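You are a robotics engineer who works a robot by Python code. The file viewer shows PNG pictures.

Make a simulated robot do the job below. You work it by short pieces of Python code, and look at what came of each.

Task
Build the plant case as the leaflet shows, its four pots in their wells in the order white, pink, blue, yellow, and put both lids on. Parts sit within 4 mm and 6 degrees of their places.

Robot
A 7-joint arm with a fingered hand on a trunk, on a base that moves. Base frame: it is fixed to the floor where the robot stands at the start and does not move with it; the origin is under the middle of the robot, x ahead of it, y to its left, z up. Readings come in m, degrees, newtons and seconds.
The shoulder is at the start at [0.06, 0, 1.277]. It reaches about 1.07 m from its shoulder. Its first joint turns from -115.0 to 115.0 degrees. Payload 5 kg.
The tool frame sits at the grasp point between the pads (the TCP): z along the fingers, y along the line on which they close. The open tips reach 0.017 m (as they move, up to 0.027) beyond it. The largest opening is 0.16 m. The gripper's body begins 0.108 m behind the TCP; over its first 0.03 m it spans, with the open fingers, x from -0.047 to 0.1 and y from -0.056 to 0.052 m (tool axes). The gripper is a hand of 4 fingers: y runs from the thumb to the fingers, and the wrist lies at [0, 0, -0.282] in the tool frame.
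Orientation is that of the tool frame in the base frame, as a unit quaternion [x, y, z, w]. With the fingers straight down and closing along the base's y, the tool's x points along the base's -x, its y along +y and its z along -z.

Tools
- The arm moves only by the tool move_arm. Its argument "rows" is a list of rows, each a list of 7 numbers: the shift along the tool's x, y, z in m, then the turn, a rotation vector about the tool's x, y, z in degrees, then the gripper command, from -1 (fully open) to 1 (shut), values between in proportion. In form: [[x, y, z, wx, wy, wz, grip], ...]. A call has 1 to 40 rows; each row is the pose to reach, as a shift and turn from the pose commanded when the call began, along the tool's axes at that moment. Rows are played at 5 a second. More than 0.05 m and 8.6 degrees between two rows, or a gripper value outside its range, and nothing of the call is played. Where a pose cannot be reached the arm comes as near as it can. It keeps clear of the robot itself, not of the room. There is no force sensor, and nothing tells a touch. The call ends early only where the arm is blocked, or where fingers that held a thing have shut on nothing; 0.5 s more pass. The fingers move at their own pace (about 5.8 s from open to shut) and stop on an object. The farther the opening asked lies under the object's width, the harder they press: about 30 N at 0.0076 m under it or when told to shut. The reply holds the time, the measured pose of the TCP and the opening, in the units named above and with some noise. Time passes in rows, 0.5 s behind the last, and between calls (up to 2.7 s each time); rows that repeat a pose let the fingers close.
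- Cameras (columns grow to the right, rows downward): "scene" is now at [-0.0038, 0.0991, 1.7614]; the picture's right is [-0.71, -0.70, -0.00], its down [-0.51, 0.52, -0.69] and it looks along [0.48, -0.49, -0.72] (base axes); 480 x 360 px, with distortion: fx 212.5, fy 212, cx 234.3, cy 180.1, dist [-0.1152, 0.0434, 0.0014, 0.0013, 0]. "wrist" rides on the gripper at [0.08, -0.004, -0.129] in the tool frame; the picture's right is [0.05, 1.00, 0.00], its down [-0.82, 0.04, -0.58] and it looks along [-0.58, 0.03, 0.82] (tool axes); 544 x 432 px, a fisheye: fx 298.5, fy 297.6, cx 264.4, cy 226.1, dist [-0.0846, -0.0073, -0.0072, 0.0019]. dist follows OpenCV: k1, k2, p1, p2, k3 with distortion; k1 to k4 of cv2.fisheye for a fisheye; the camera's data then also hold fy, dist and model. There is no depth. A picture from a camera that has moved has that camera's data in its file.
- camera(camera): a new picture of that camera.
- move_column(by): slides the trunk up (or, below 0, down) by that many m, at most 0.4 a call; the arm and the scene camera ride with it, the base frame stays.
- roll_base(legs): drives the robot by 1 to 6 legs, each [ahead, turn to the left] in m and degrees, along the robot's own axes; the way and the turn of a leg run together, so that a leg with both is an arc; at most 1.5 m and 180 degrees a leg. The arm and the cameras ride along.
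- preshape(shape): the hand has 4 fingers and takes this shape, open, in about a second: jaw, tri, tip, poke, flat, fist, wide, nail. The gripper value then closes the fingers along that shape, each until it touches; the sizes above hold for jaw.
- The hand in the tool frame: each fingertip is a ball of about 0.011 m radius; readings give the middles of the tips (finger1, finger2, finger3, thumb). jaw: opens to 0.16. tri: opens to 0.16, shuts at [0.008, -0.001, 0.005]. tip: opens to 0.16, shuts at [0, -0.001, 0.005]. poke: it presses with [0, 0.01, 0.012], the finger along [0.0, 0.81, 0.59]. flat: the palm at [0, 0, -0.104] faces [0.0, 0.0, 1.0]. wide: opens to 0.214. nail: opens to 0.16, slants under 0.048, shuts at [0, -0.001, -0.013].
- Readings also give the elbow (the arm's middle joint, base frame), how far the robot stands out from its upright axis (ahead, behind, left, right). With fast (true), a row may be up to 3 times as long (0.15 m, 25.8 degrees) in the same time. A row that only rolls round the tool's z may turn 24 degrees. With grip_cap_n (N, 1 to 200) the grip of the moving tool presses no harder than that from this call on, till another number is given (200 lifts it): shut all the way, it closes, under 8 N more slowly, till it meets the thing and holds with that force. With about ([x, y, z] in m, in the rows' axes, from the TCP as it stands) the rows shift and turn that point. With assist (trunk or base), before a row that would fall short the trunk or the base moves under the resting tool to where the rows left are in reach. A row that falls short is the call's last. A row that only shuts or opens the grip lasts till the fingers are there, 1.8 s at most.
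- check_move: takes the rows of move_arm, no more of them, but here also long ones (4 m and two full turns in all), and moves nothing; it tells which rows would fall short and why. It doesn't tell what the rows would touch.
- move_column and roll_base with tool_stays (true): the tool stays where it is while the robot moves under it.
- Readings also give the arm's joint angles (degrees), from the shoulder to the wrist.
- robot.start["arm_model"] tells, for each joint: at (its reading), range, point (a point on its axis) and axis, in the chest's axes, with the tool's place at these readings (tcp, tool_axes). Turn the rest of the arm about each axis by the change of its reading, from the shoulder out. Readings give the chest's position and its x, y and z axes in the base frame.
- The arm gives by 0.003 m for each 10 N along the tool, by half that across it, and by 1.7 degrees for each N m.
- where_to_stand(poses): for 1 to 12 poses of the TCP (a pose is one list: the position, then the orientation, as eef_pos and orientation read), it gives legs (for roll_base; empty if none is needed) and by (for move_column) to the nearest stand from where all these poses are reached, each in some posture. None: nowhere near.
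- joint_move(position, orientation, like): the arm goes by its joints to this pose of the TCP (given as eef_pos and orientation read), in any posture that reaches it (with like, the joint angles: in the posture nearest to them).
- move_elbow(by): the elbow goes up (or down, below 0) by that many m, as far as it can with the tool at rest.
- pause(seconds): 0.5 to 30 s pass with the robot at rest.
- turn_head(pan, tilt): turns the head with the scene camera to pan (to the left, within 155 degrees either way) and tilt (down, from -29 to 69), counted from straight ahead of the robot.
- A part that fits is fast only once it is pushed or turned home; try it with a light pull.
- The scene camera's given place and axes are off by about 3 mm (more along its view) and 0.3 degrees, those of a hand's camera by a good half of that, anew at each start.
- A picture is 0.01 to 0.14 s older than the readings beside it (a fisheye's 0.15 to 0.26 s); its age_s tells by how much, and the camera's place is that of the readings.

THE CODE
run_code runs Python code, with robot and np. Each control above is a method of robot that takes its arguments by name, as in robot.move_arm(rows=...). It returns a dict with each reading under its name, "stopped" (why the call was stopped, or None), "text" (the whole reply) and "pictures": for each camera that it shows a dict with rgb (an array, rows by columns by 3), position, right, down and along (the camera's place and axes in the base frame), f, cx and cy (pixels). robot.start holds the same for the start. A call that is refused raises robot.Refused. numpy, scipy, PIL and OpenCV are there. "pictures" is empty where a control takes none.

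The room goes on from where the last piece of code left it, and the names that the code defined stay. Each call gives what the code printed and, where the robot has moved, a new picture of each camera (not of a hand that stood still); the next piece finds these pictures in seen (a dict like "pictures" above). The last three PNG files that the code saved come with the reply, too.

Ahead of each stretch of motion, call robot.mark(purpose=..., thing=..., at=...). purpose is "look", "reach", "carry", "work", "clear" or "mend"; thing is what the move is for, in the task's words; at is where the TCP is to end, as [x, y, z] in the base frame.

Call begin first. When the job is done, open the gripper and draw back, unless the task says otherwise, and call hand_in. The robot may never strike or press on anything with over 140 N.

Request:
begin()

```text
The code runs in /workdir/runs/start0.
t: 0.0
eef_pos: [-0.0487, -0.5979, 1.1254]
orientation: [0.0, 1.0, 0.0, 0.0]
finger_gap: 0.16
shape: jaw
fingertips: [[0.0303, 0.0898, 0.0073], [-0.0002, 0.0904, 0.0071], [-0.0291, 0.0896, 0.007], [0.0001, -0.0915, 0.0033]]
joint angles: [87.8, 35.3, -17.7, 86.8, -7.6, 70.2, 142.2]
elbow: [0.0591, -0.2551, 1.5718]
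trunk travel left (down, up): [-0.886, 0.104]
robot x, y, heading: [-0.0044, -0.0027, -0.2]
stands out: [0.302, 0.302, 0.345, 0.706]
chest position: [-0.0004, 0.001, 1.2775]
chest axes: [[1.0, 0.0, 0.0], [0.0, 1.0, 0.0001], [0.0, -0.0001, 1.0]]
head pan, tilt: [-45.5, 46.3]
at 0 s; pictures: scene, wrist
```

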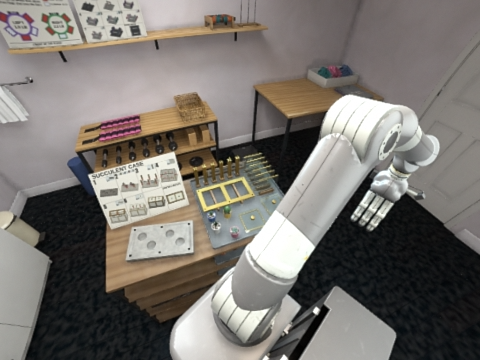

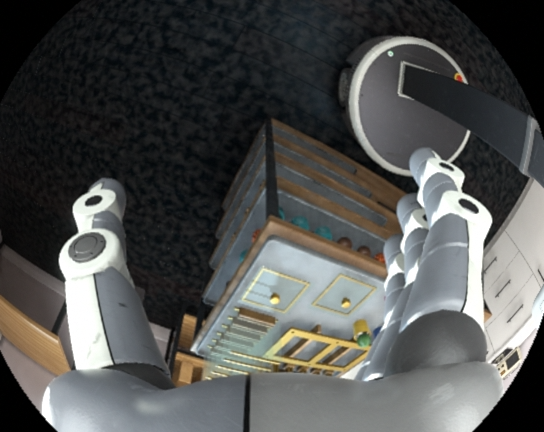

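```python
from PIL import Image
import cv2, json
s=robot.start
for k,v in s.items():
    if k!='pictures': print(k, v)
for c,p in s['pictures'].items():
    print(c, {k:v for k,v in p.items() if k!='rgb'})
def save(im,name,scale=1,box=None):
    a=im
    if box: a=a[box[1]:box[3],box[0]:box[2]]
    a=cv2.resize(a,None,fx=scale,fy=scale,interpolation=cv2.INTER_CUBIC)
    Image.fromarray(a).save(name)
save(s['pictures']['scene']['rgb'],'a.png',5,(80,130,300,290))
print([m for m in dir(robot) if not m.startswith('_')])
```

```text
stopped None
text t: 0.0
eef_pos: [-0.0487, -0.5979, 1.1254]
orientation: [0.0, 1.0, 0.0, 0.0]
finger_gap: 0.16
shape: jaw
fingertips: [[0.0303, 0.0898, 0.0073], [-0.0002, 0.0904, 0.0071], [-0.0291, 0.0896, 0.007], [0.0001, -0.0915, 0.0033]]
joint angles: [87.8, 35.3, -17.7, 86.8, -7.6, 70.2, 142.2]
elbow: [0.0591, -0.2551, 1.5718]
trunk travel left (down, up): [-0.886, 0.104]
robot x, y, heading: [-0.0044, -0.0027, -0.2]
stands out: [0.302, 0.302, 0.345, 0.706]
chest position: [-0.0004, 0.001, 1.2775]
chest axes: [[1.0, 0.0, 0.0], [0.0, 1.0, 0.0001], [0.0, -0.0001, 1.0]]
head pan, tilt: [-45.5, 46.3]
t 0.0
eef_pos [-0.0487, -0.5979, 1.1254]
orientation [0.0, 1.0, 0.0, 0.0]
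finger_gap 0.16
shape jaw
fingertips [[0.0303, 0.0898, 0.0073], [-0.0002, 0.0904, 0.0071], [-0.0291, 0.0896, 0.007], [0.0001, -0.0915, 0.0033]]
joint angles [87.8, 35.3, -17.7, 86.8, -7.6, 70.2, 142.2]
elbow [0.0591, -0.2551, 1.5718]
trunk travel left (down, up) [-0.886, 0.104]
robot x, y, heading [-0.0044, -0.0027, -0.2]
stands out [0.302, 0.302, 0.345, 0.706]
chest position [-0.0004, 0.001, 1.2775]
chest axes [[1.0, 0.0, 0.0], [0.0, 1.0, 0.0001], [0.0, -0.0001, 1.0]]
head pan, tilt [-45.5, 46.3]
arm_model {'at': [87.8, 35.32, -17.74, 86.76, -7.65, 70.21, 142.22], 'range': [[-112.0, 112.0], [-18.0, 155.0], [-147.0, 147.0], [2.0, 147.0], [-164.0, 164.0], [-164.0, 164.0], [-172.0, 172.0]], 'point': [[0.06, 0.0002, -0.0999], [0.06, 0.0002, 0.0001], [0.0626, -0.0668, 0.0948], [0.0578, -0.2544, 0.294], [0.0249, -0.3786, 0.2641], [-0.048, -0.5978, 0.1295], [-0.048, -0.5978, 0.0595]], 'axis': [[0.0, -0.0001, -1.0], [0.9993, 0.0385, 0.0], [0.0222, -0.5776, 0.816], [0.9613, -0.2118, -0.1761], [-0.2728, -0.8198, -0.5035], [0.6842, -0.5305, -0.5004], [-0.0007, -0.0005, -1.0]], 'slides': [False, False, False, False, False, False, False], 'tcp': [-0.0482, -0.5979, -0.1522], 'tool_axes': [[-1.0, -0.0003, 0.0007], [-0.0003, 1.0, -0.0004], [-0.0007, -0.0005, -1.0]]}
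scene {'position': array([-0.0038,  0.0991,  1.7614]), 'right': array([-7.129e-01, -7.012e-01, -1.000e-04]), 'down': array([-0.5073,  0.5159, -0.6903]), 'along': array([ 0.4841, -0.4921, -0.7235]), 'f': 212.5, 'cx': 234.3, 'cy': 180.1, 'fy': 212.0, 'dist': array([-0.1152,  0.0434,  0.0014,  0.0013,  0.    ]), 'model': 'radial', 'age_s': 0.047}
wrist {'position': array([-0.1286, -0.6012,  1.2528]), 'right': array([-0.0526,  0.9987, -0.0012]), 'down': array([0.8154, 0.0437, 0.5773]), 'along': array([ 0.5765,  0.0295, -0.8166]), 'f': 298.5, 'cx': 264.4, 'cy': 226.1, 'fy': 297.6, 'dist': array([-0.0846, -0.0073, -0.0072,  0.0019]), 'model': 'fisheye', 'age_s': 0.233}
['Refused', 'start']
at 0 s; pictures: a.png
```

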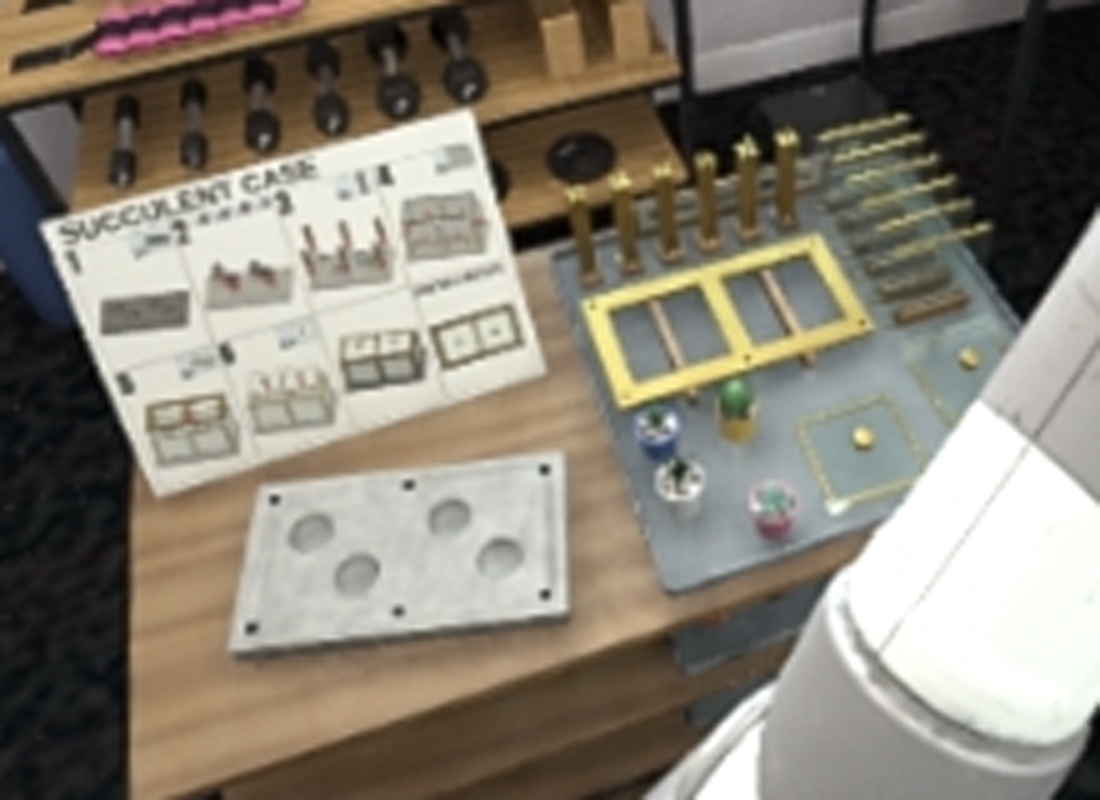

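```python
from scipy.spatial.transform import Rotation as Rot
np.set_printoptions(precision=4,suppress=True,linewidth=150)
def KD(p):
    K=np.array([[p['f'],0,p['cx']],[0,p.get('fy',p['f']),p['cy']],[0,0,1.]]);return K,np.array(p['dist'],float)
def Rc(p): return np.array([p['right'],p['down'],p['along']]).T
def rays(p,uv):
    uv=np.array(uv,float).reshape(-1,1,2);K,D=KD(p)
    if p['model']=='fisheye': n=cv2.fisheye.undistortPoints(uv,K,D)
    else: n=cv2.undistortPointsIter(uv,K,D,None,None,(3,100,1e-9))
    n=n.reshape(-1,2);d=np.c_[n,np.ones(len(n))]@Rc(p).T
    return d/np.linalg.norm(d,axis=1)[:,None]
def proj(p,X):
    X=np.array(X,float).reshape(-1,3);K,D=KD(p);c=(X-p['position'])@Rc(p)
    if p['model']=='fisheye': 
        r=np.hypot(c[:,0],c[:,1]);th=np.arctan2(r,c[:,2]);td=th*(1+D[0]*th**2+D[1]*th**4+D[2]*th**6+D[3]*th**8)
        s=td/np.maximum(r,1e-12);return np.c_[K[0,0]*c[:,0]*s+K[0,2],K[1,1]*c[:,1]*s+K[1,2]]
    x=c[:,0]/c[:,2];y=c[:,1]/c[:,2];r2=x*x+y*y;k=1+D[0]*r2+D[1]*r2**2+D[4]*r2**3
    xd=x*k+2*D[2]*x*y+D[3]*(r2+2*x*x);yd=y*k+D[2]*(r2+2*y*y)+2*D[3]*x*y
    return np.c_[K[0,0]*xd+K[0,2],K[1,1]*yd+K[1,2]]
def onz(p,uv,z):
    d=rays(p,uv);t=(z-p['position'][2])/d[:,2];return p['position']+d*t[:,None]
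def tri(obs):
    A=np.zeros((3,3));b=np.zeros(3)
    for p,uv in obs:
        d=rays(p,uv)[0];M=np.eye(3)-np.outer(d,d);A+=M;b+=M@p['position']
    X=np.linalg.solve(A,b)
    return X,[np.round(proj(p,X)[0]-uv,1) for p,uv in obs]
def avg(cam,n=8):
    ps=[robot.camera(camera=cam)['pictures'][cam] for i in range(n)]
    p=dict(ps[-1]);p['rgbf']=np.mean([q['rgb'].astype(np.float32) for q in ps],0);p['rgb']=np.clip(p['rgbf']+.5,0,255).astype(np.uint8)
    p['position']=np.mean([q['position'] for q in ps],0)
    R=np.mean([Rc(q) for q in ps],0);U,_,V=np.linalg.svd(R);R=U@V
    p['right'],p['down'],p['along']=R.T
    return p
def zoom(p,name,box,scale,pts=None,grid=10):
    im=p['rgb'] if isinstance(p,dict) else p
    x0,y0,x1,y1=box
    a=cv2.resize(im[y0:y1,x0:x1],None,fx=scale,fy=scale,interpolation=cv2.INTER_CUBIC).copy()
    if grid:
        for x in range((x0//grid+1)*grid,x1,grid):
            u=int((x-x0+.5)*scale);cv2.line(a,(u,0),(u,8),(255,0,0),1)
            if x%(2*grid)==0: cv2.putText(a,str(x),(u-12,20),0,.4,(255,0,0),1)
        for y in range((y0//grid+1)*grid,y1,grid):
            v=int((y-y0+.5)*scale);cv2.line(a,(0,v),(8,v),(255,0,0),1)
            if y%(2*grid)==0: cv2.putText(a,str(y),(10,v+4),0,.4,(255,0,0),1)
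    if pts is not None:
        for u,v in pts: cv2.drawMarker(a,(int((u-x0+.5)*scale),int((v-y0+.5)*scale)),(255,0,255),cv2.MARKER_CROSS,9,1)
    Image.fromarray(a).save(name)
S0=avg('scene');W0=avg('wrist')
print(S0['position'],W0['position'])
zoom(S0,'a.png',(170,135,300,255),8)
zoom(W0,'b.png',(180,200,400,390),5)
zoom(S0,'c.png',(80,145,200,235),9,grid=0)
```

```text
[-0.0038  0.0991  1.7614] [-0.1286 -0.6012  1.2528]
at 0 s; pictures: a.png, b.png, c.png
```

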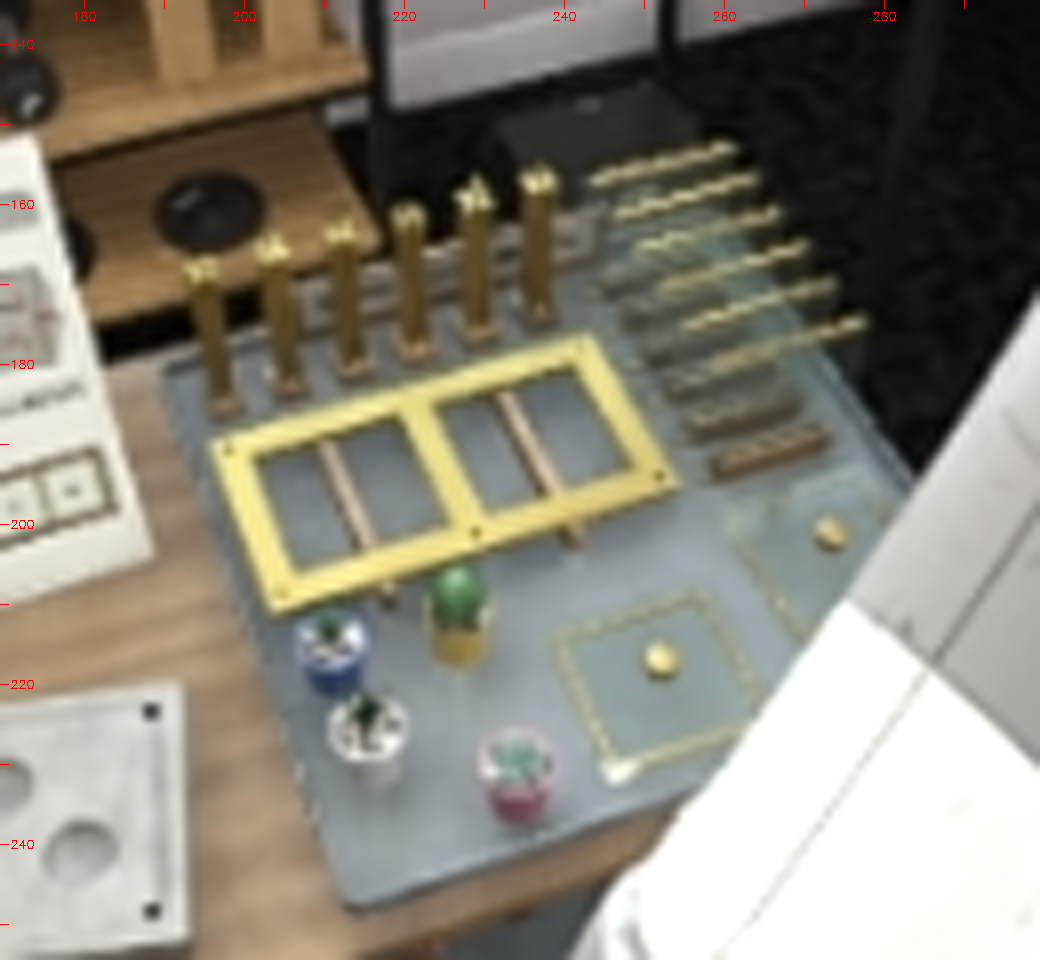

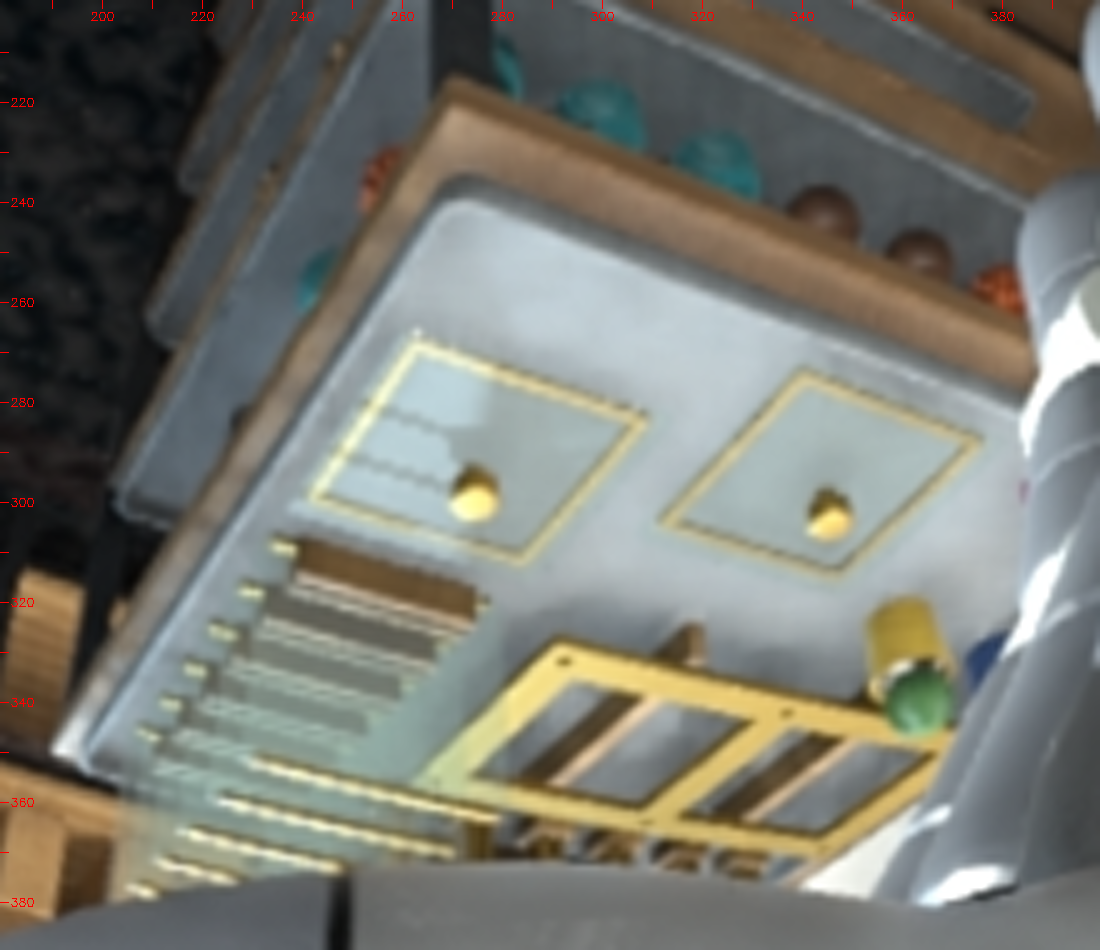

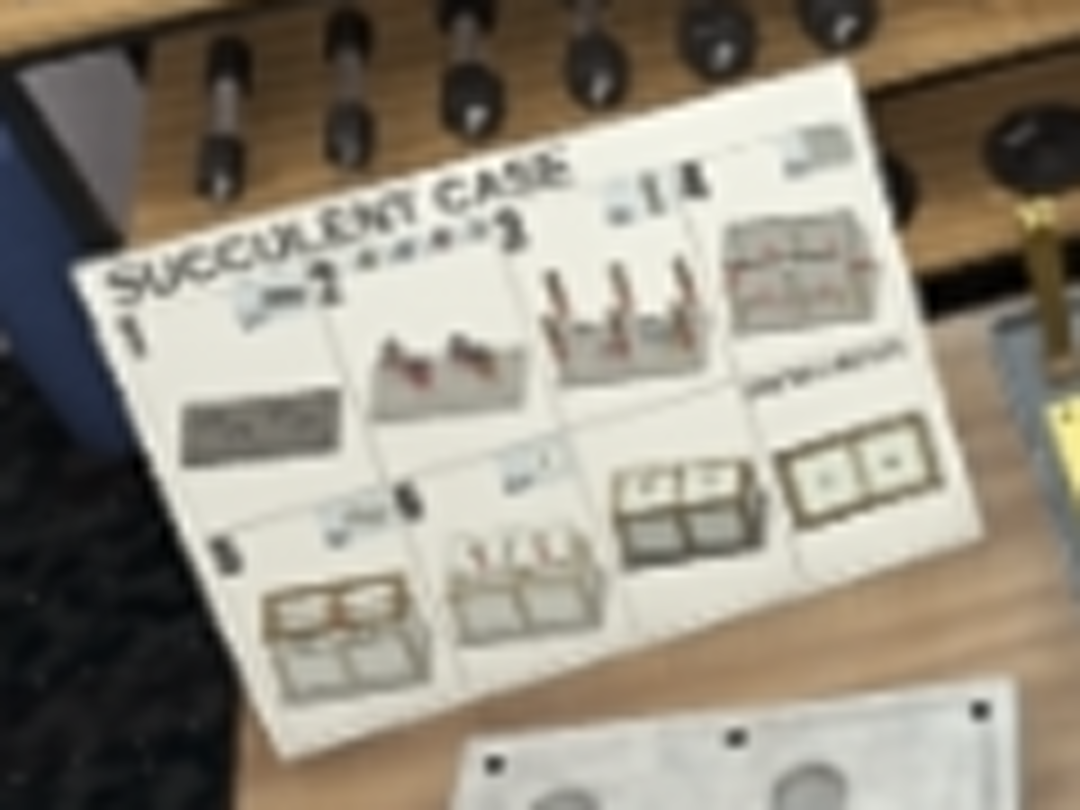

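```python
def zp(box,scale,x,y): return (box[0]+x/scale-.5,box[1]+y/scale-.5)
A=lambda x,y:zp((170,135),8,x,y);B=lambda x,y:zp((180,200),5,x,y)
for n,a,b in [('knob1',A(660,658),B(828,519)),('knob2',A(831,531),B(475,500)),('h1',A(659,475),B(565,661)),('h2',A(476,532),B(786,712)),('lidc',A(556,634),B(835,572)),('lidc2',A(699,596),B(665,523)),('cactus',A(457,588),B(920,703)),('pane end',A(865,323),B(250,763))]:
    print(n,*tri([(S0,a),(W0,b)]))
```

```text
knob1 [ 0.3591 -0.399   0.8474] [array([0.1, 0.4]), array([-0.5,  0.8])]
knob2 [ 0.3434 -0.5568  0.8496] [array([0. , 0.3]), array([-0.5,  0.7])]
h1 [ 0.4553 -0.5061  0.8571] [array([-0. ,  0.5]), array([-0.7,  0.9])]
h2 [ 0.5103 -0.3829  0.8562] [array([0. , 0.5]), array([-0.6,  0.9])]
lidc [ 0.4271 -0.3747  0.8274] [array([0.1, 0.8]), array([-0.9,  1.4])]
lidc2 [ 0.3823 -0.4667  0.8277] [array([0. , 0.2]), array([-0.2,  0.3])]
cactus [ 0.4696 -0.327   0.8834] [array([0.1, 0.9]), array([-1. ,  1.5])]
pane end [ 0.3982 -0.644   0.9514] [array([-0. ,  0.1]), array([-0.1,  0.1])]
at 0 s; pictures: none, as the robot has not moved
```

```python
def ortho(p,z,cx,cy,w,h,res,yaw=0,name=None,grid=0.05,pts=None):
    # picture up = direction yaw, right = yaw-90
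    a=np.radians(yaw);up=np.array([np.cos(a),np.sin(a)]);rt=np.array([np.sin(a),-np.cos(a)])
    W=int(w/res);H=int(h/res)
    u,v=np.meshgrid((np.arange(W)-W/2)*res,(H/2-np.arange(H))*res)
    X=np.stack([cx+u*rt[0]+v*up[0],cy+u*rt[1]+v*up[1],np.full_like(u,z)],-1).reshape(-1,3)
    uv=proj(p,X).reshape(H,W,2).astype(np.float32)
    im=cv2.remap(p['rgb'],uv[...,0],uv[...,1],cv2.INTER_CUBIC)
    def topx(x,y):
        d=np.array([x-cx,y-cy]);return (int(round(W/2+d@rt/res)),int(round(H/2-d@up/res)))
    if grid:
        r=max(w,h)
        for x in np.arange(np.floor((cx-r)/grid),(cx+r)/grid):
            for y in np.arange(np.floor((cy-r)/grid),(cy+r)/grid):
                q=topx(x*grid,y*grid);cv2.circle(im,q,1,(255,0,0),-1)
                if x%2==0 and y%2==0: cv2.putText(im,'%.2f,%.2f'%(x*grid,y*grid),(q[0]+2,q[1]-2),0,.33,(255,0,0),1)
    if pts is not None:
        for q in pts: cv2.drawMarker(im,topx(q[0],q[1]),(255,0,255),cv2.MARKER_CROSS,9,1)
    if name: Image.fromarray(im).save(name)
    return im
ortho(S0,0.825,0.5,-0.2,1.4,1.1,0.0012,0,'a.png')
ortho(S0,0.0,0.5,-0.3,3,3,0.003,0,'b.png',grid=0.2);
```

```text
at 0 s; pictures: a.png, b.png
```

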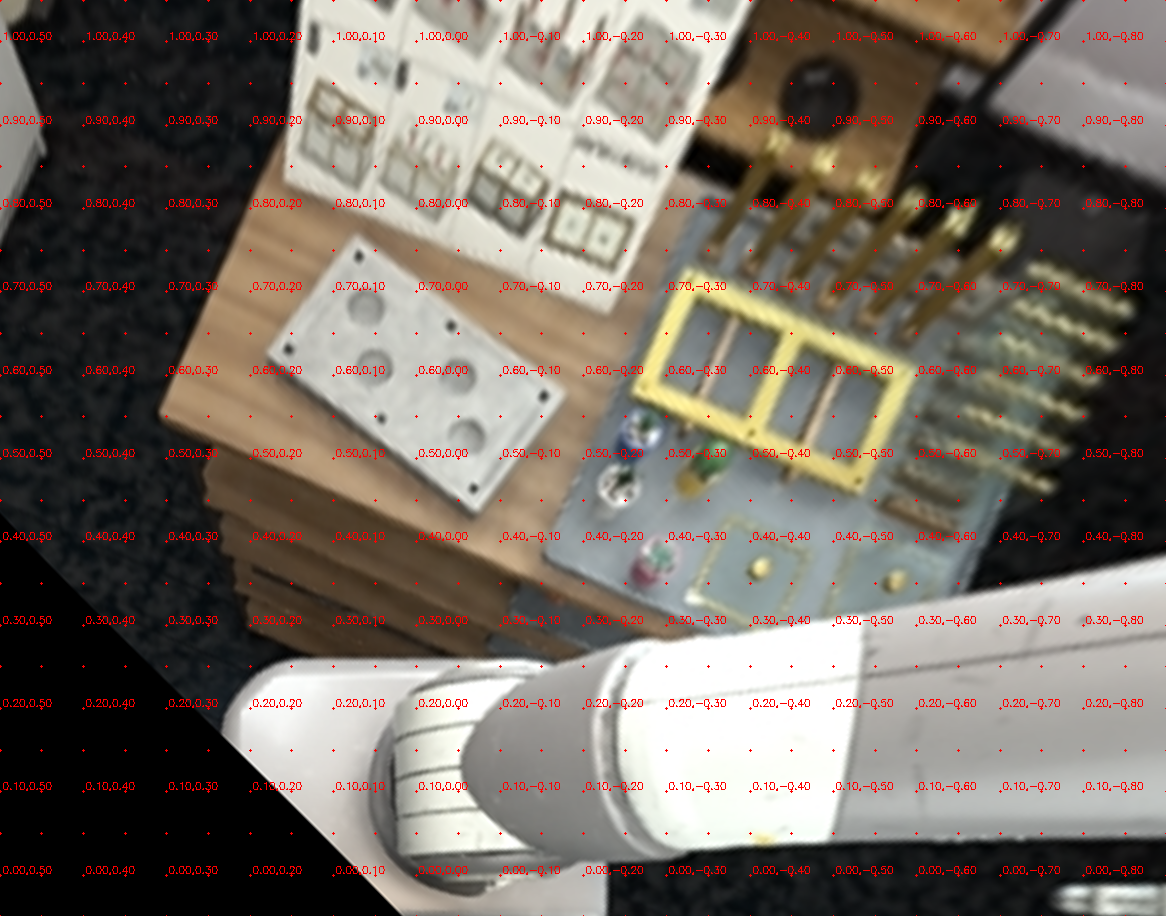

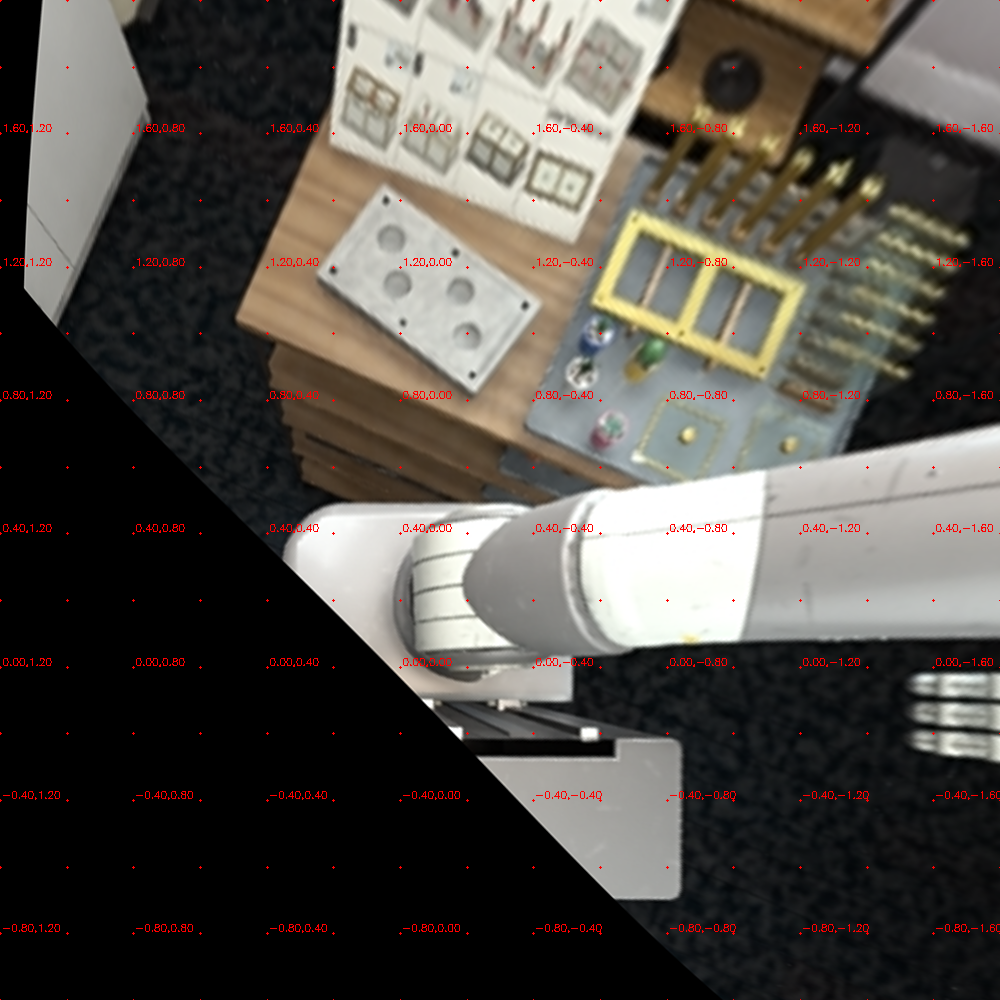

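```python
rs=[robot.camera(camera='wrist') for i in range(6)]
print(rs[0]['text'])
for r in rs: print(r.get('eef_pos'),r.get('orientation'),r['pictures']['wrist']['position'],r['pictures']['wrist']['along'])
from scipy.spatial.transform import Slerp
from scipy.interpolate import PchipInterpolator
def Rz(d): return Rot.from_euler('z',d,degrees=True)
R0=Rot.from_quat([0,1,0,0])
def down(yaw,pitch=0,roll=0):
    # yaw: direction in which the wrist camera looks (tool -x); pitch>0 leans fingers that way
    return Rz(yaw)*Rot.from_euler('y',-pitch,degrees=True)*Rot.from_euler('x',roll,degrees=True)*R0
CMD={'p':np.array([-0.0487,-0.5975,1.1254]),'R':R0,'g':-1.0}
def g_of(gap): return float(np.clip(1-2*gap/0.16,-1,1))
def rel(p,R,g):
    return list(CMD['R'].inv().apply(np.array(p)-CMD['p']))+list((CMD['R'].inv()*R).as_rotvec(degrees=True))+[float(g)]
def chk(wps):
    return robot.check_move(rows=[rel(w[0],w[1],CMD['g']) for w in wps])['text']
print(chk([([0.40,-0.45,1.08],down(-24)),([0.55,-0.05,1.05],down(-24)),([0.60,-0.60,1.05],down(66)),([0.60,-0.60,0.94],down(66))]))
print(chk([([0.40,-0.45,1.08],down(-24)),([0.60,-0.60,1.05],down(-114)),([0.60,-0.60,0.94],down(-114))]))
```

```text
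taken
None None [-0.1286 -0.6012  1.2528] [ 0.5765  0.0295 -0.8166]
None None [-0.1286 -0.6012  1.2528] [ 0.5765  0.0295 -0.8166]
None None [-0.1286 -0.6012  1.2528] [ 0.5765  0.0295 -0.8166]
None None [-0.1286 -0.6012  1.2528] [ 0.5765  0.0295 -0.8166]
None None [-0.1286 -0.6012  1.2528] [ 0.5765  0.0295 -0.8166]
None None [-0.1286 -0.6012  1.2528] [ 0.5765  0.0295 -0.8166]
would fall short: row 3, 4 (row 3: the arm is stretched; short by 0.031 m and 5.0 degrees; no clear posture reaches the last pose from here; it does with the base 0.2 m ahead and 0.0 to the left; it does with the tool turned by [-12.0, -27.0, 0.0] degrees about the base axes; with assist the robot looks for a place from which the rows are in reach)
fingertips at the last pose, as now bent (base frame): [[0.506, -0.591, 0.932], [0.518, -0.564, 0.932], [0.53, -0.536, 0.932], [0.684, -0.638, 0.935]]
would fall short: row 2, 3 (row 2: joint 6, 7 at its end (1 is at the shoulder); short by 0.152 m and 54.0 degrees; no clear posture reaches the last pose from here; it does with the base 0.2 m ahead and 0.0 to the left; it does with the tool turned by [-12.0, -27.0, 0.0] degrees about the base axes; with assist the robot looks for a place from which the rows are in reach)
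fingertips at the last pose, as now bent (base frame): [[0.695, -0.61, 0.932], [0.683, -0.637, 0.932], [0.67, -0.664, 0.932], [0.516, -0.563, 0.935]]
at 0 s; pictures: scene, wrist
```

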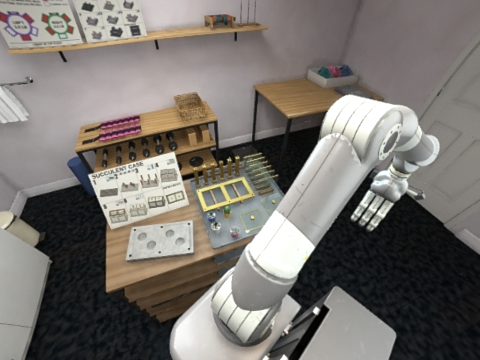

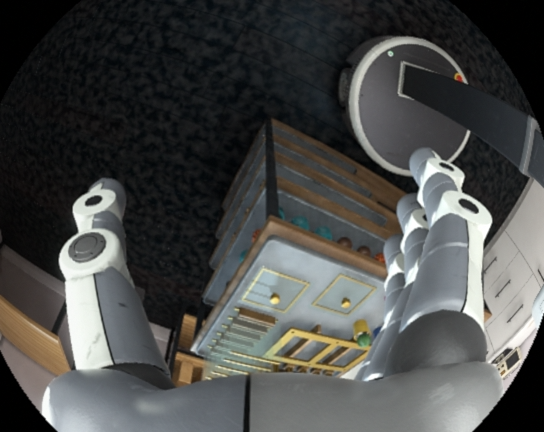

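```python
def UV(X,yaw=-24.5):
    X=np.atleast_2d(X);return Rz(-yaw).apply(X)
for a,b in [((592,182),(734,147)),((615,214),(757,178)),((637,248),(779,211)),((660,287),(809,245)),((682,326),(835,284)),((707,367),(865,323))]:
    X=onz(S0,[A(*a),A(*b)],0.951);d=X[0]-X[1];print('pane',X.mean(0),UV(X.mean(0)),np.linalg.norm(d),np.degrees(np.arctan2(d[1],d[0])))
for a,b in [((203,270),(226,405)),((272,250),(288,384)),((340,236),(352,367)),((408,217),(414,348)),((475,198),(477,330)),((539,181),(540,313))]:
    print('post',onz(S0,A(*a),0.96),onz(S0,A(*b),0.835),UV(onz(S0,A(*b),0.835)))
print('table edge',UV(onz(S0,[(106.3,290),(213,253)],0.82)),UV(onz(W0,[B(452,105),B(1030,372)],0.82)))
print(UV(onz(S0,[(134.5,229.3),(161.3,226.7),(188.4,223.4),(129.8,255),(159.3,251.8),(188.6,248.4)],0.84)))
zoom(W0,'a.png',(320,20,544,200),4)
print(onz(W0,[(349,100),(405,38),(405,175),(470,80)],0.3))
```

```text
pane [ 0.6064 -0.6756  0.951 ] [[ 0.8319 -0.3633  0.951 ]] 0.11597928309975652 65.35338035296527
pane [ 0.5707 -0.6602  0.951 ] [[ 0.7931 -0.3641  0.951 ]] 0.11419386719264041 65.40931073756477
pane [ 0.5355 -0.6433  0.951 ] [[ 0.7541 -0.3633  0.951 ]] 0.11230773557976313 65.4290733545897
pane [ 0.4975 -0.6271  0.951 ] [[ 0.7128 -0.3643  0.951 ]] 0.1167915573288195 66.35558322828005
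pane [ 0.4609 -0.6083  0.951 ] [[ 0.6716 -0.3624  0.951 ]] 0.11667304017238335 65.30525553276685
pane [ 0.4235 -0.5913  0.951 ] [[ 0.6306 -0.3624  0.951 ]] 0.11808744401834981 65.00426543905381
post [[ 0.7518 -0.3578  0.96  ]] [[ 0.7414 -0.3501  0.835 ]] [[ 0.8198 -0.0111  0.835 ]]
post [[ 0.7333 -0.4045  0.96  ]] [[ 0.7249 -0.3962  0.835 ]] [[ 0.8239 -0.0599  0.835 ]]
post [[ 0.7102 -0.4475  0.96  ]] [[ 0.7038 -0.4415  0.835 ]] [[ 0.8235 -0.1098  0.835 ]]
post [[ 0.6907 -0.4948  0.96  ]] [[ 0.6851 -0.4879  0.835 ]] [[ 0.8258 -0.1599  0.835 ]]
post [[ 0.6714 -0.5427  0.96  ]] [[ 0.6647 -0.5351  0.835 ]] [[ 0.8268 -0.2113  0.835 ]]
post [[ 0.6518 -0.5887  0.96  ]] [[ 0.6432 -0.5824  0.835 ]] [[ 0.8268 -0.2633  0.835 ]]
table edge [[0.3841 0.5109 0.82  ]
 [0.3906 0.0283 0.82  ]] [[ 0.3887 -0.4565  0.82  ]
 [ 0.3951 -0.1627  0.82  ]]
[[0.6365 0.3661 0.84  ]
 [0.6049 0.2335 0.84  ]
 [0.5763 0.0995 0.84  ]
 [0.5025 0.3966 0.84  ]
 [0.4722 0.2624 0.84  ]
 [0.4424 0.1295 0.84  ]]
[[ 0.0193 -0.3152  0.3   ]
 [-0.2669 -0.1303  0.3   ]
 [ 0.2729 -0.0372  0.3   ]
 [-0.2048  0.2043  0.3   ]]
at 0 s; pictures: a.png
```

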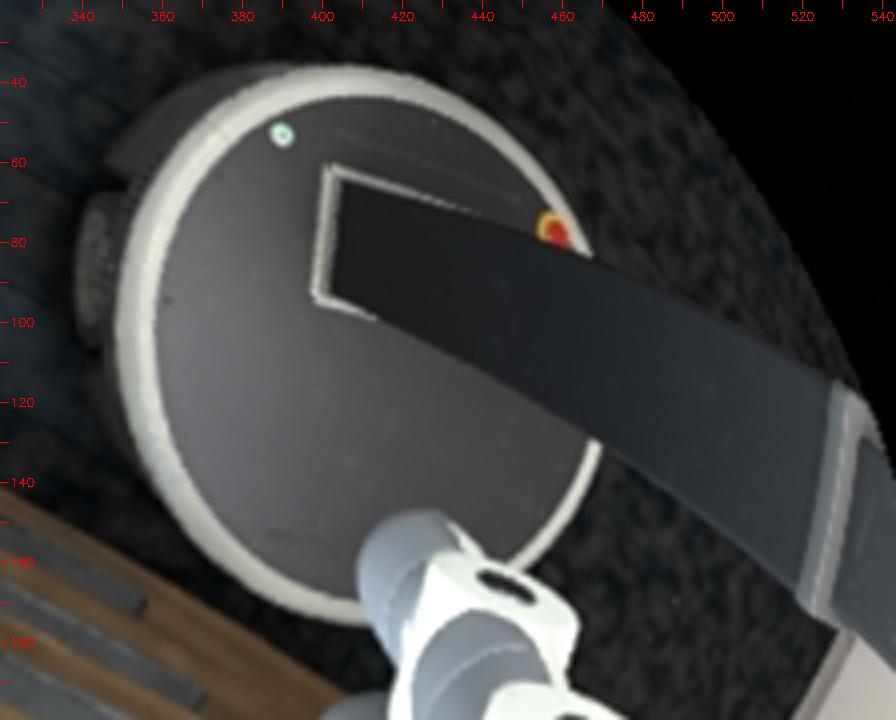

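```python
from scipy.optimize import least_squares
AM=robot.start['arm_model'];q0=np.array(AM['at']);PT=np.array(AM['point']);AX=np.array(AM['axis']);AX/=np.linalg.norm(AX,axis=1)[:,None];RG=np.array(AM['range'])
def fk(q):
    R=Rot.identity();t=np.zeros(3);el=None
    for i in range(7):
        if i==3: el=R.apply(PT[3])+t
        Ri=Rot.from_rotvec(AX[i]*np.radians(q[i]-q0[i]));t=t+R.apply(PT[i]-Ri.apply(PT[i]));R=R*Ri
    return R.apply(AM['tcp'])+t,R*Rot.from_matrix(np.array(AM['tool_axes']).T),el
def ik(p,R,qi,j3=0):
    def f(q):
        a,b,_=fk(q);return np.r_[(a-p)*1000,(b*R.inv()).as_rotvec(degrees=True)*3,0.05*(q[2]-j3)]
    r=least_squares(f,qi);return r.x,r.cost
for nm,(u,v,z) in [('rear pane',(0.832,-0.363,0.95)),('front pane',(0.63,-0.363,0.95)),('farleft',(0.637,0.366,0.97)),('nearright',(0.44,0.13,0.97)),('pot',(0.47,-0.05,0.85))]:
    for sg in (1,-1):
        q,c=ik(np.array([u-0.055,v+0.16,z-1.2775]),down(0),[-np.degrees(np.arctan2(v+.16,u-.115)),60,0,50,-8 if sg>0 else -150,sg*90,-120 if sg>0 else 30])
        print(nm,sg,np.round(q),round(c,3))
for yaw in(-24,20,66):
    print(yaw,robot.where_to_stand(poses=[list(p)+list(down(yaw).as_quat()) for p in [(0.606,-0.676,0.94),(0.606,-0.676,1.08),(0.73,0.07,0.96),(0.73,0.07,1.1),(0.745,-0.35,0.95),(0.36,-0.23,0.85)]])['text'])
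```

```text
rear pane 1 [  16.   70.    0.   47.  -21.   74. -127.] 0.0
rear pane -1 [  16.   70.   -0.   47. -159.  -74.   95.] 0.0
front pane 1 [  22.   44.    0.  101.  -11.   41. -122.] 0.0
front pane -1 [  22.   44.   -0.  101. -169.  -41.   79.] 0.0
farleft 1 [-45.  67.  -0.  50. -21.  75. -66.] 0.0
farleft -1 [ -45.   67.   -0.   50. -159.  -75.  156.] 0.0
nearright 1 [-42.  31.   0. 124.  -7.  29. -56.] 0.0
nearright -1 [ -42.   31.   -0.  124. -173.  -29.  139.] 0.0
pot 1 [-17.  45.  -0. 130.  -1.   5. -74.] 0.0
pot -1 [ -17.   45.   -0.  130. -179.   -5.  108.] 0.0
-24 legs: None
by: None
20 legs: None
by: None
66 legs: None
by: None
at 0 s; pictures: scene, wrist
```

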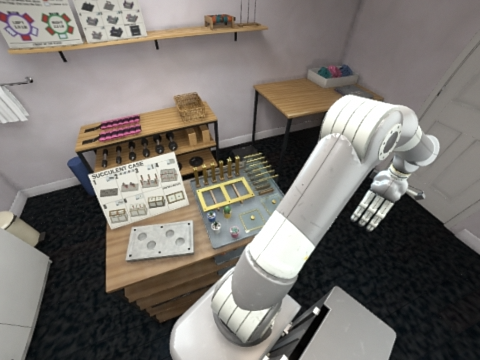

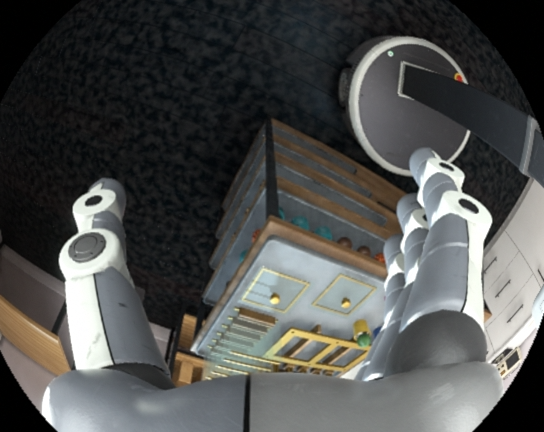

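```python
zoom(W0,'a.png',(240,100,440,280),5,pts=proj(W0,Rz(-24.5).apply([[0.385,v,z] for v in(-0.45,-0.3,-0.15,0) for z in (0,0.1,0.2,0.3,0.82)])))
print(UV(onz(W0,[(269,119)],0)))
```

```text
[[ 0.4091 -0.4356  0.    ]]
at 0 s; pictures: a.png
```

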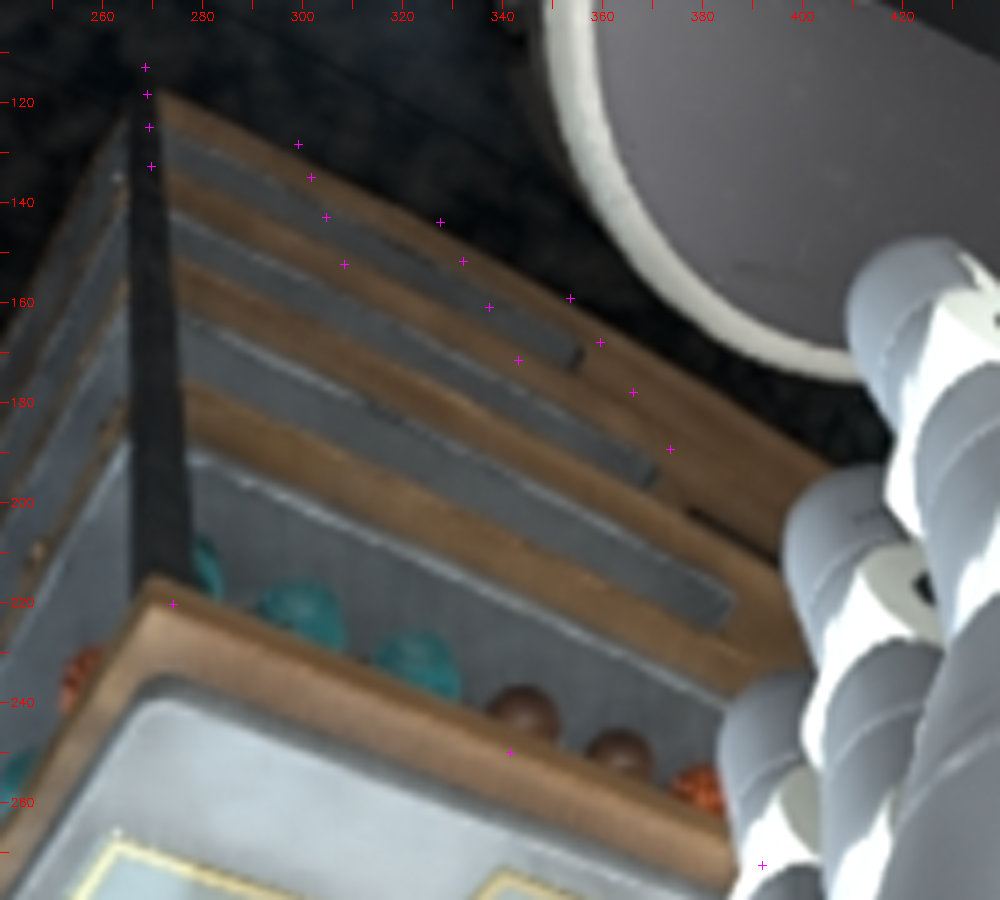

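```python
p=np.array([0.58,0.05,1.10]);R=down(-20,15)
q,c=ik(p-np.array([0,0,1.2775]),R,[0,30,0,100,-10,60,-100]);print(q,c)
LOG=[]
def rd(r): 
    return {k:r.get(k) for k in('t','eef_pos','orientation','finger_gap','joint angles','stopped','chest position')}
robot.mark(purpose='look',thing='leaflet',at=list(p))
r=robot.joint_move(position=list(p),orientation=list(R.as_quat()),like=list(q))
print(r['text']);CMD.update(p=p,R=R)
W1=avg('wrist');S1=avg('scene');W1['r']=r
zoom(W1,'a.png',(100,190,450,400),4,grid=0)
zoom(W1,'b.png',(100,60,450,270),4)
```

```text
[ -9.3797  18.4654   0.     118.4029 -23.5228  35.7119 -58.2007] 3.9507548088678302e-22
t: 6.2
eef_pos: [0.5809, 0.0495, 1.0993]
orientation: [0.172, 0.976, -0.024, 0.127]
finger_gap: 0.16
shape: jaw
fingertips: [[0.0301, 0.09, 0.0067], [-0.0005, 0.0894, 0.0065], [-0.0302, 0.09, 0.0054], [0.0001, -0.0915, 0.0033]]
joint angles: [-8.7, 18.5, 0.8, 118.3, -24.0, 35.9, -57.9]
elbow: [0.2165, 0.0235, 1.6283]
trunk travel left (down, up): [-0.886, 0.104]
robot x, y, heading: [-0.0044, -0.0027, -0.2]
stands out: [0.656, 0.302, 0.345, 0.345]
chest position: [-0.0003, 0.0013, 1.2777]
chest axes: [[1.0, 0.0, -0.0001], [0.0, 1.0, -0.0001], [0.0001, 0.0001, 1.0]]
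head pan, tilt: [-45.5, 46.3]
at 6 s; pictures: scene, wrist, a.png, b.png
```

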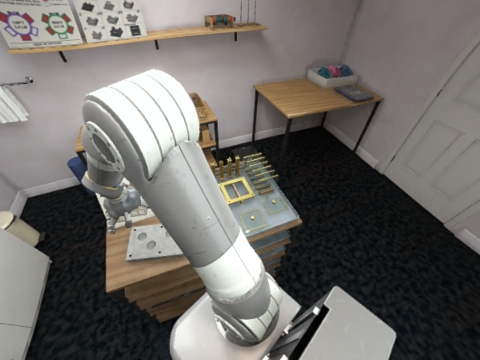

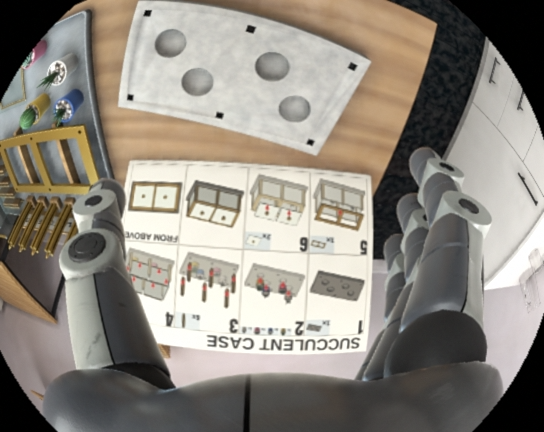

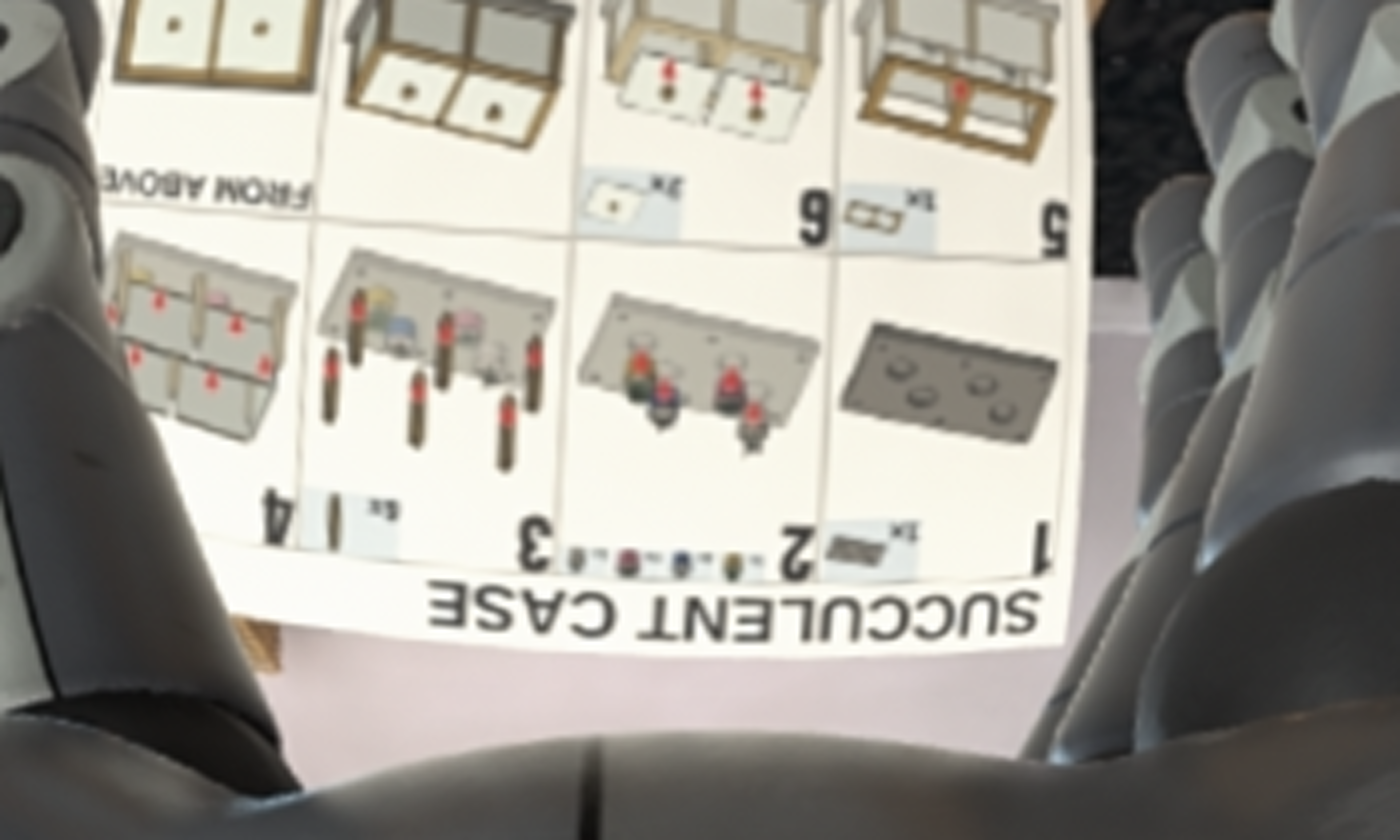

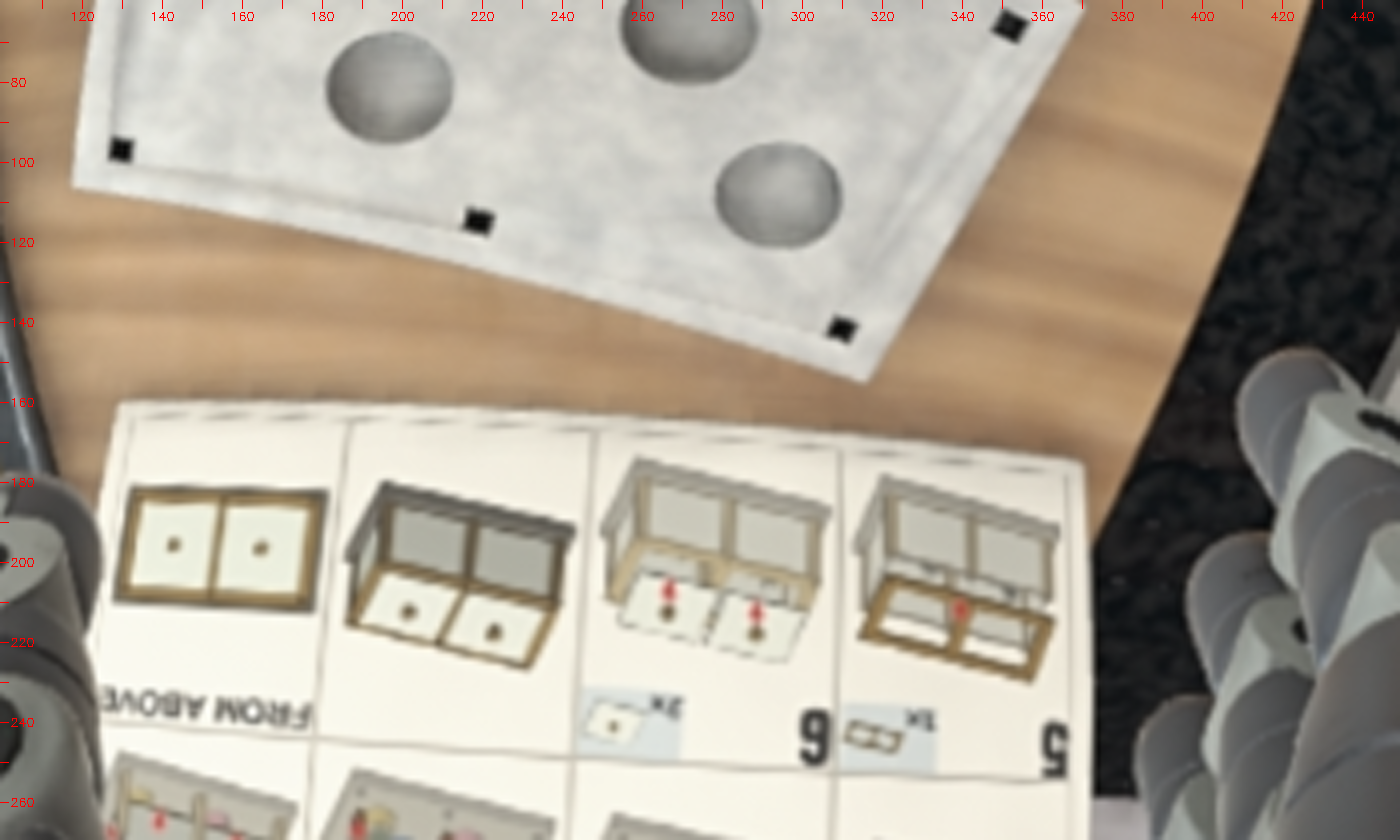

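```python
zoom(W1['rgb'][::-1,::-1].copy(),'a.png',(165,85,425,195),6,grid=0)
ortho(W1,0.84,0.585,0.05,0.36,0.22,0.0003,-37.3,'b.png')
zoom(W1,'c.png',(0,20,130,270),5)
for a,b in zip([(134.5,229.3),(161.3,226.7),(188.4,223.4),(129.8,255),(159.3,251.8),(188.6,248.4)],[(310,141.7),(219.3,115),(129.8,97),(352,66),(250.5,28.5),(147,12.5)]):
    print(*tri([(S0,a),(W1,b)]))
```

```text
[0.6744 0.0727 0.9109] [array([-0.2,  0.2]), array([-1. ,  0.2])]
[ 0.6369 -0.0354  0.8532] [array([-0. ,  0.2]), array([-0.5,  0.7])]
[ 0.5595 -0.1454  0.8483] [array([-0. ,  0.2]), array([-0.3,  0.7])]
[0.6047 0.1497 0.8636] [array([ 0.4, -0.1]), array([1.2, 0.4])]
[0.5291 0.0443 0.8558] [array([-0.1,  0.1]), array([-0.3,  0.1])]
[ 0.4507 -0.0636  0.851 ] [array([-0.,  0.]), array([-0.1,  0.1])]
at 6 s; pictures: a.png, b.png, c.png
```

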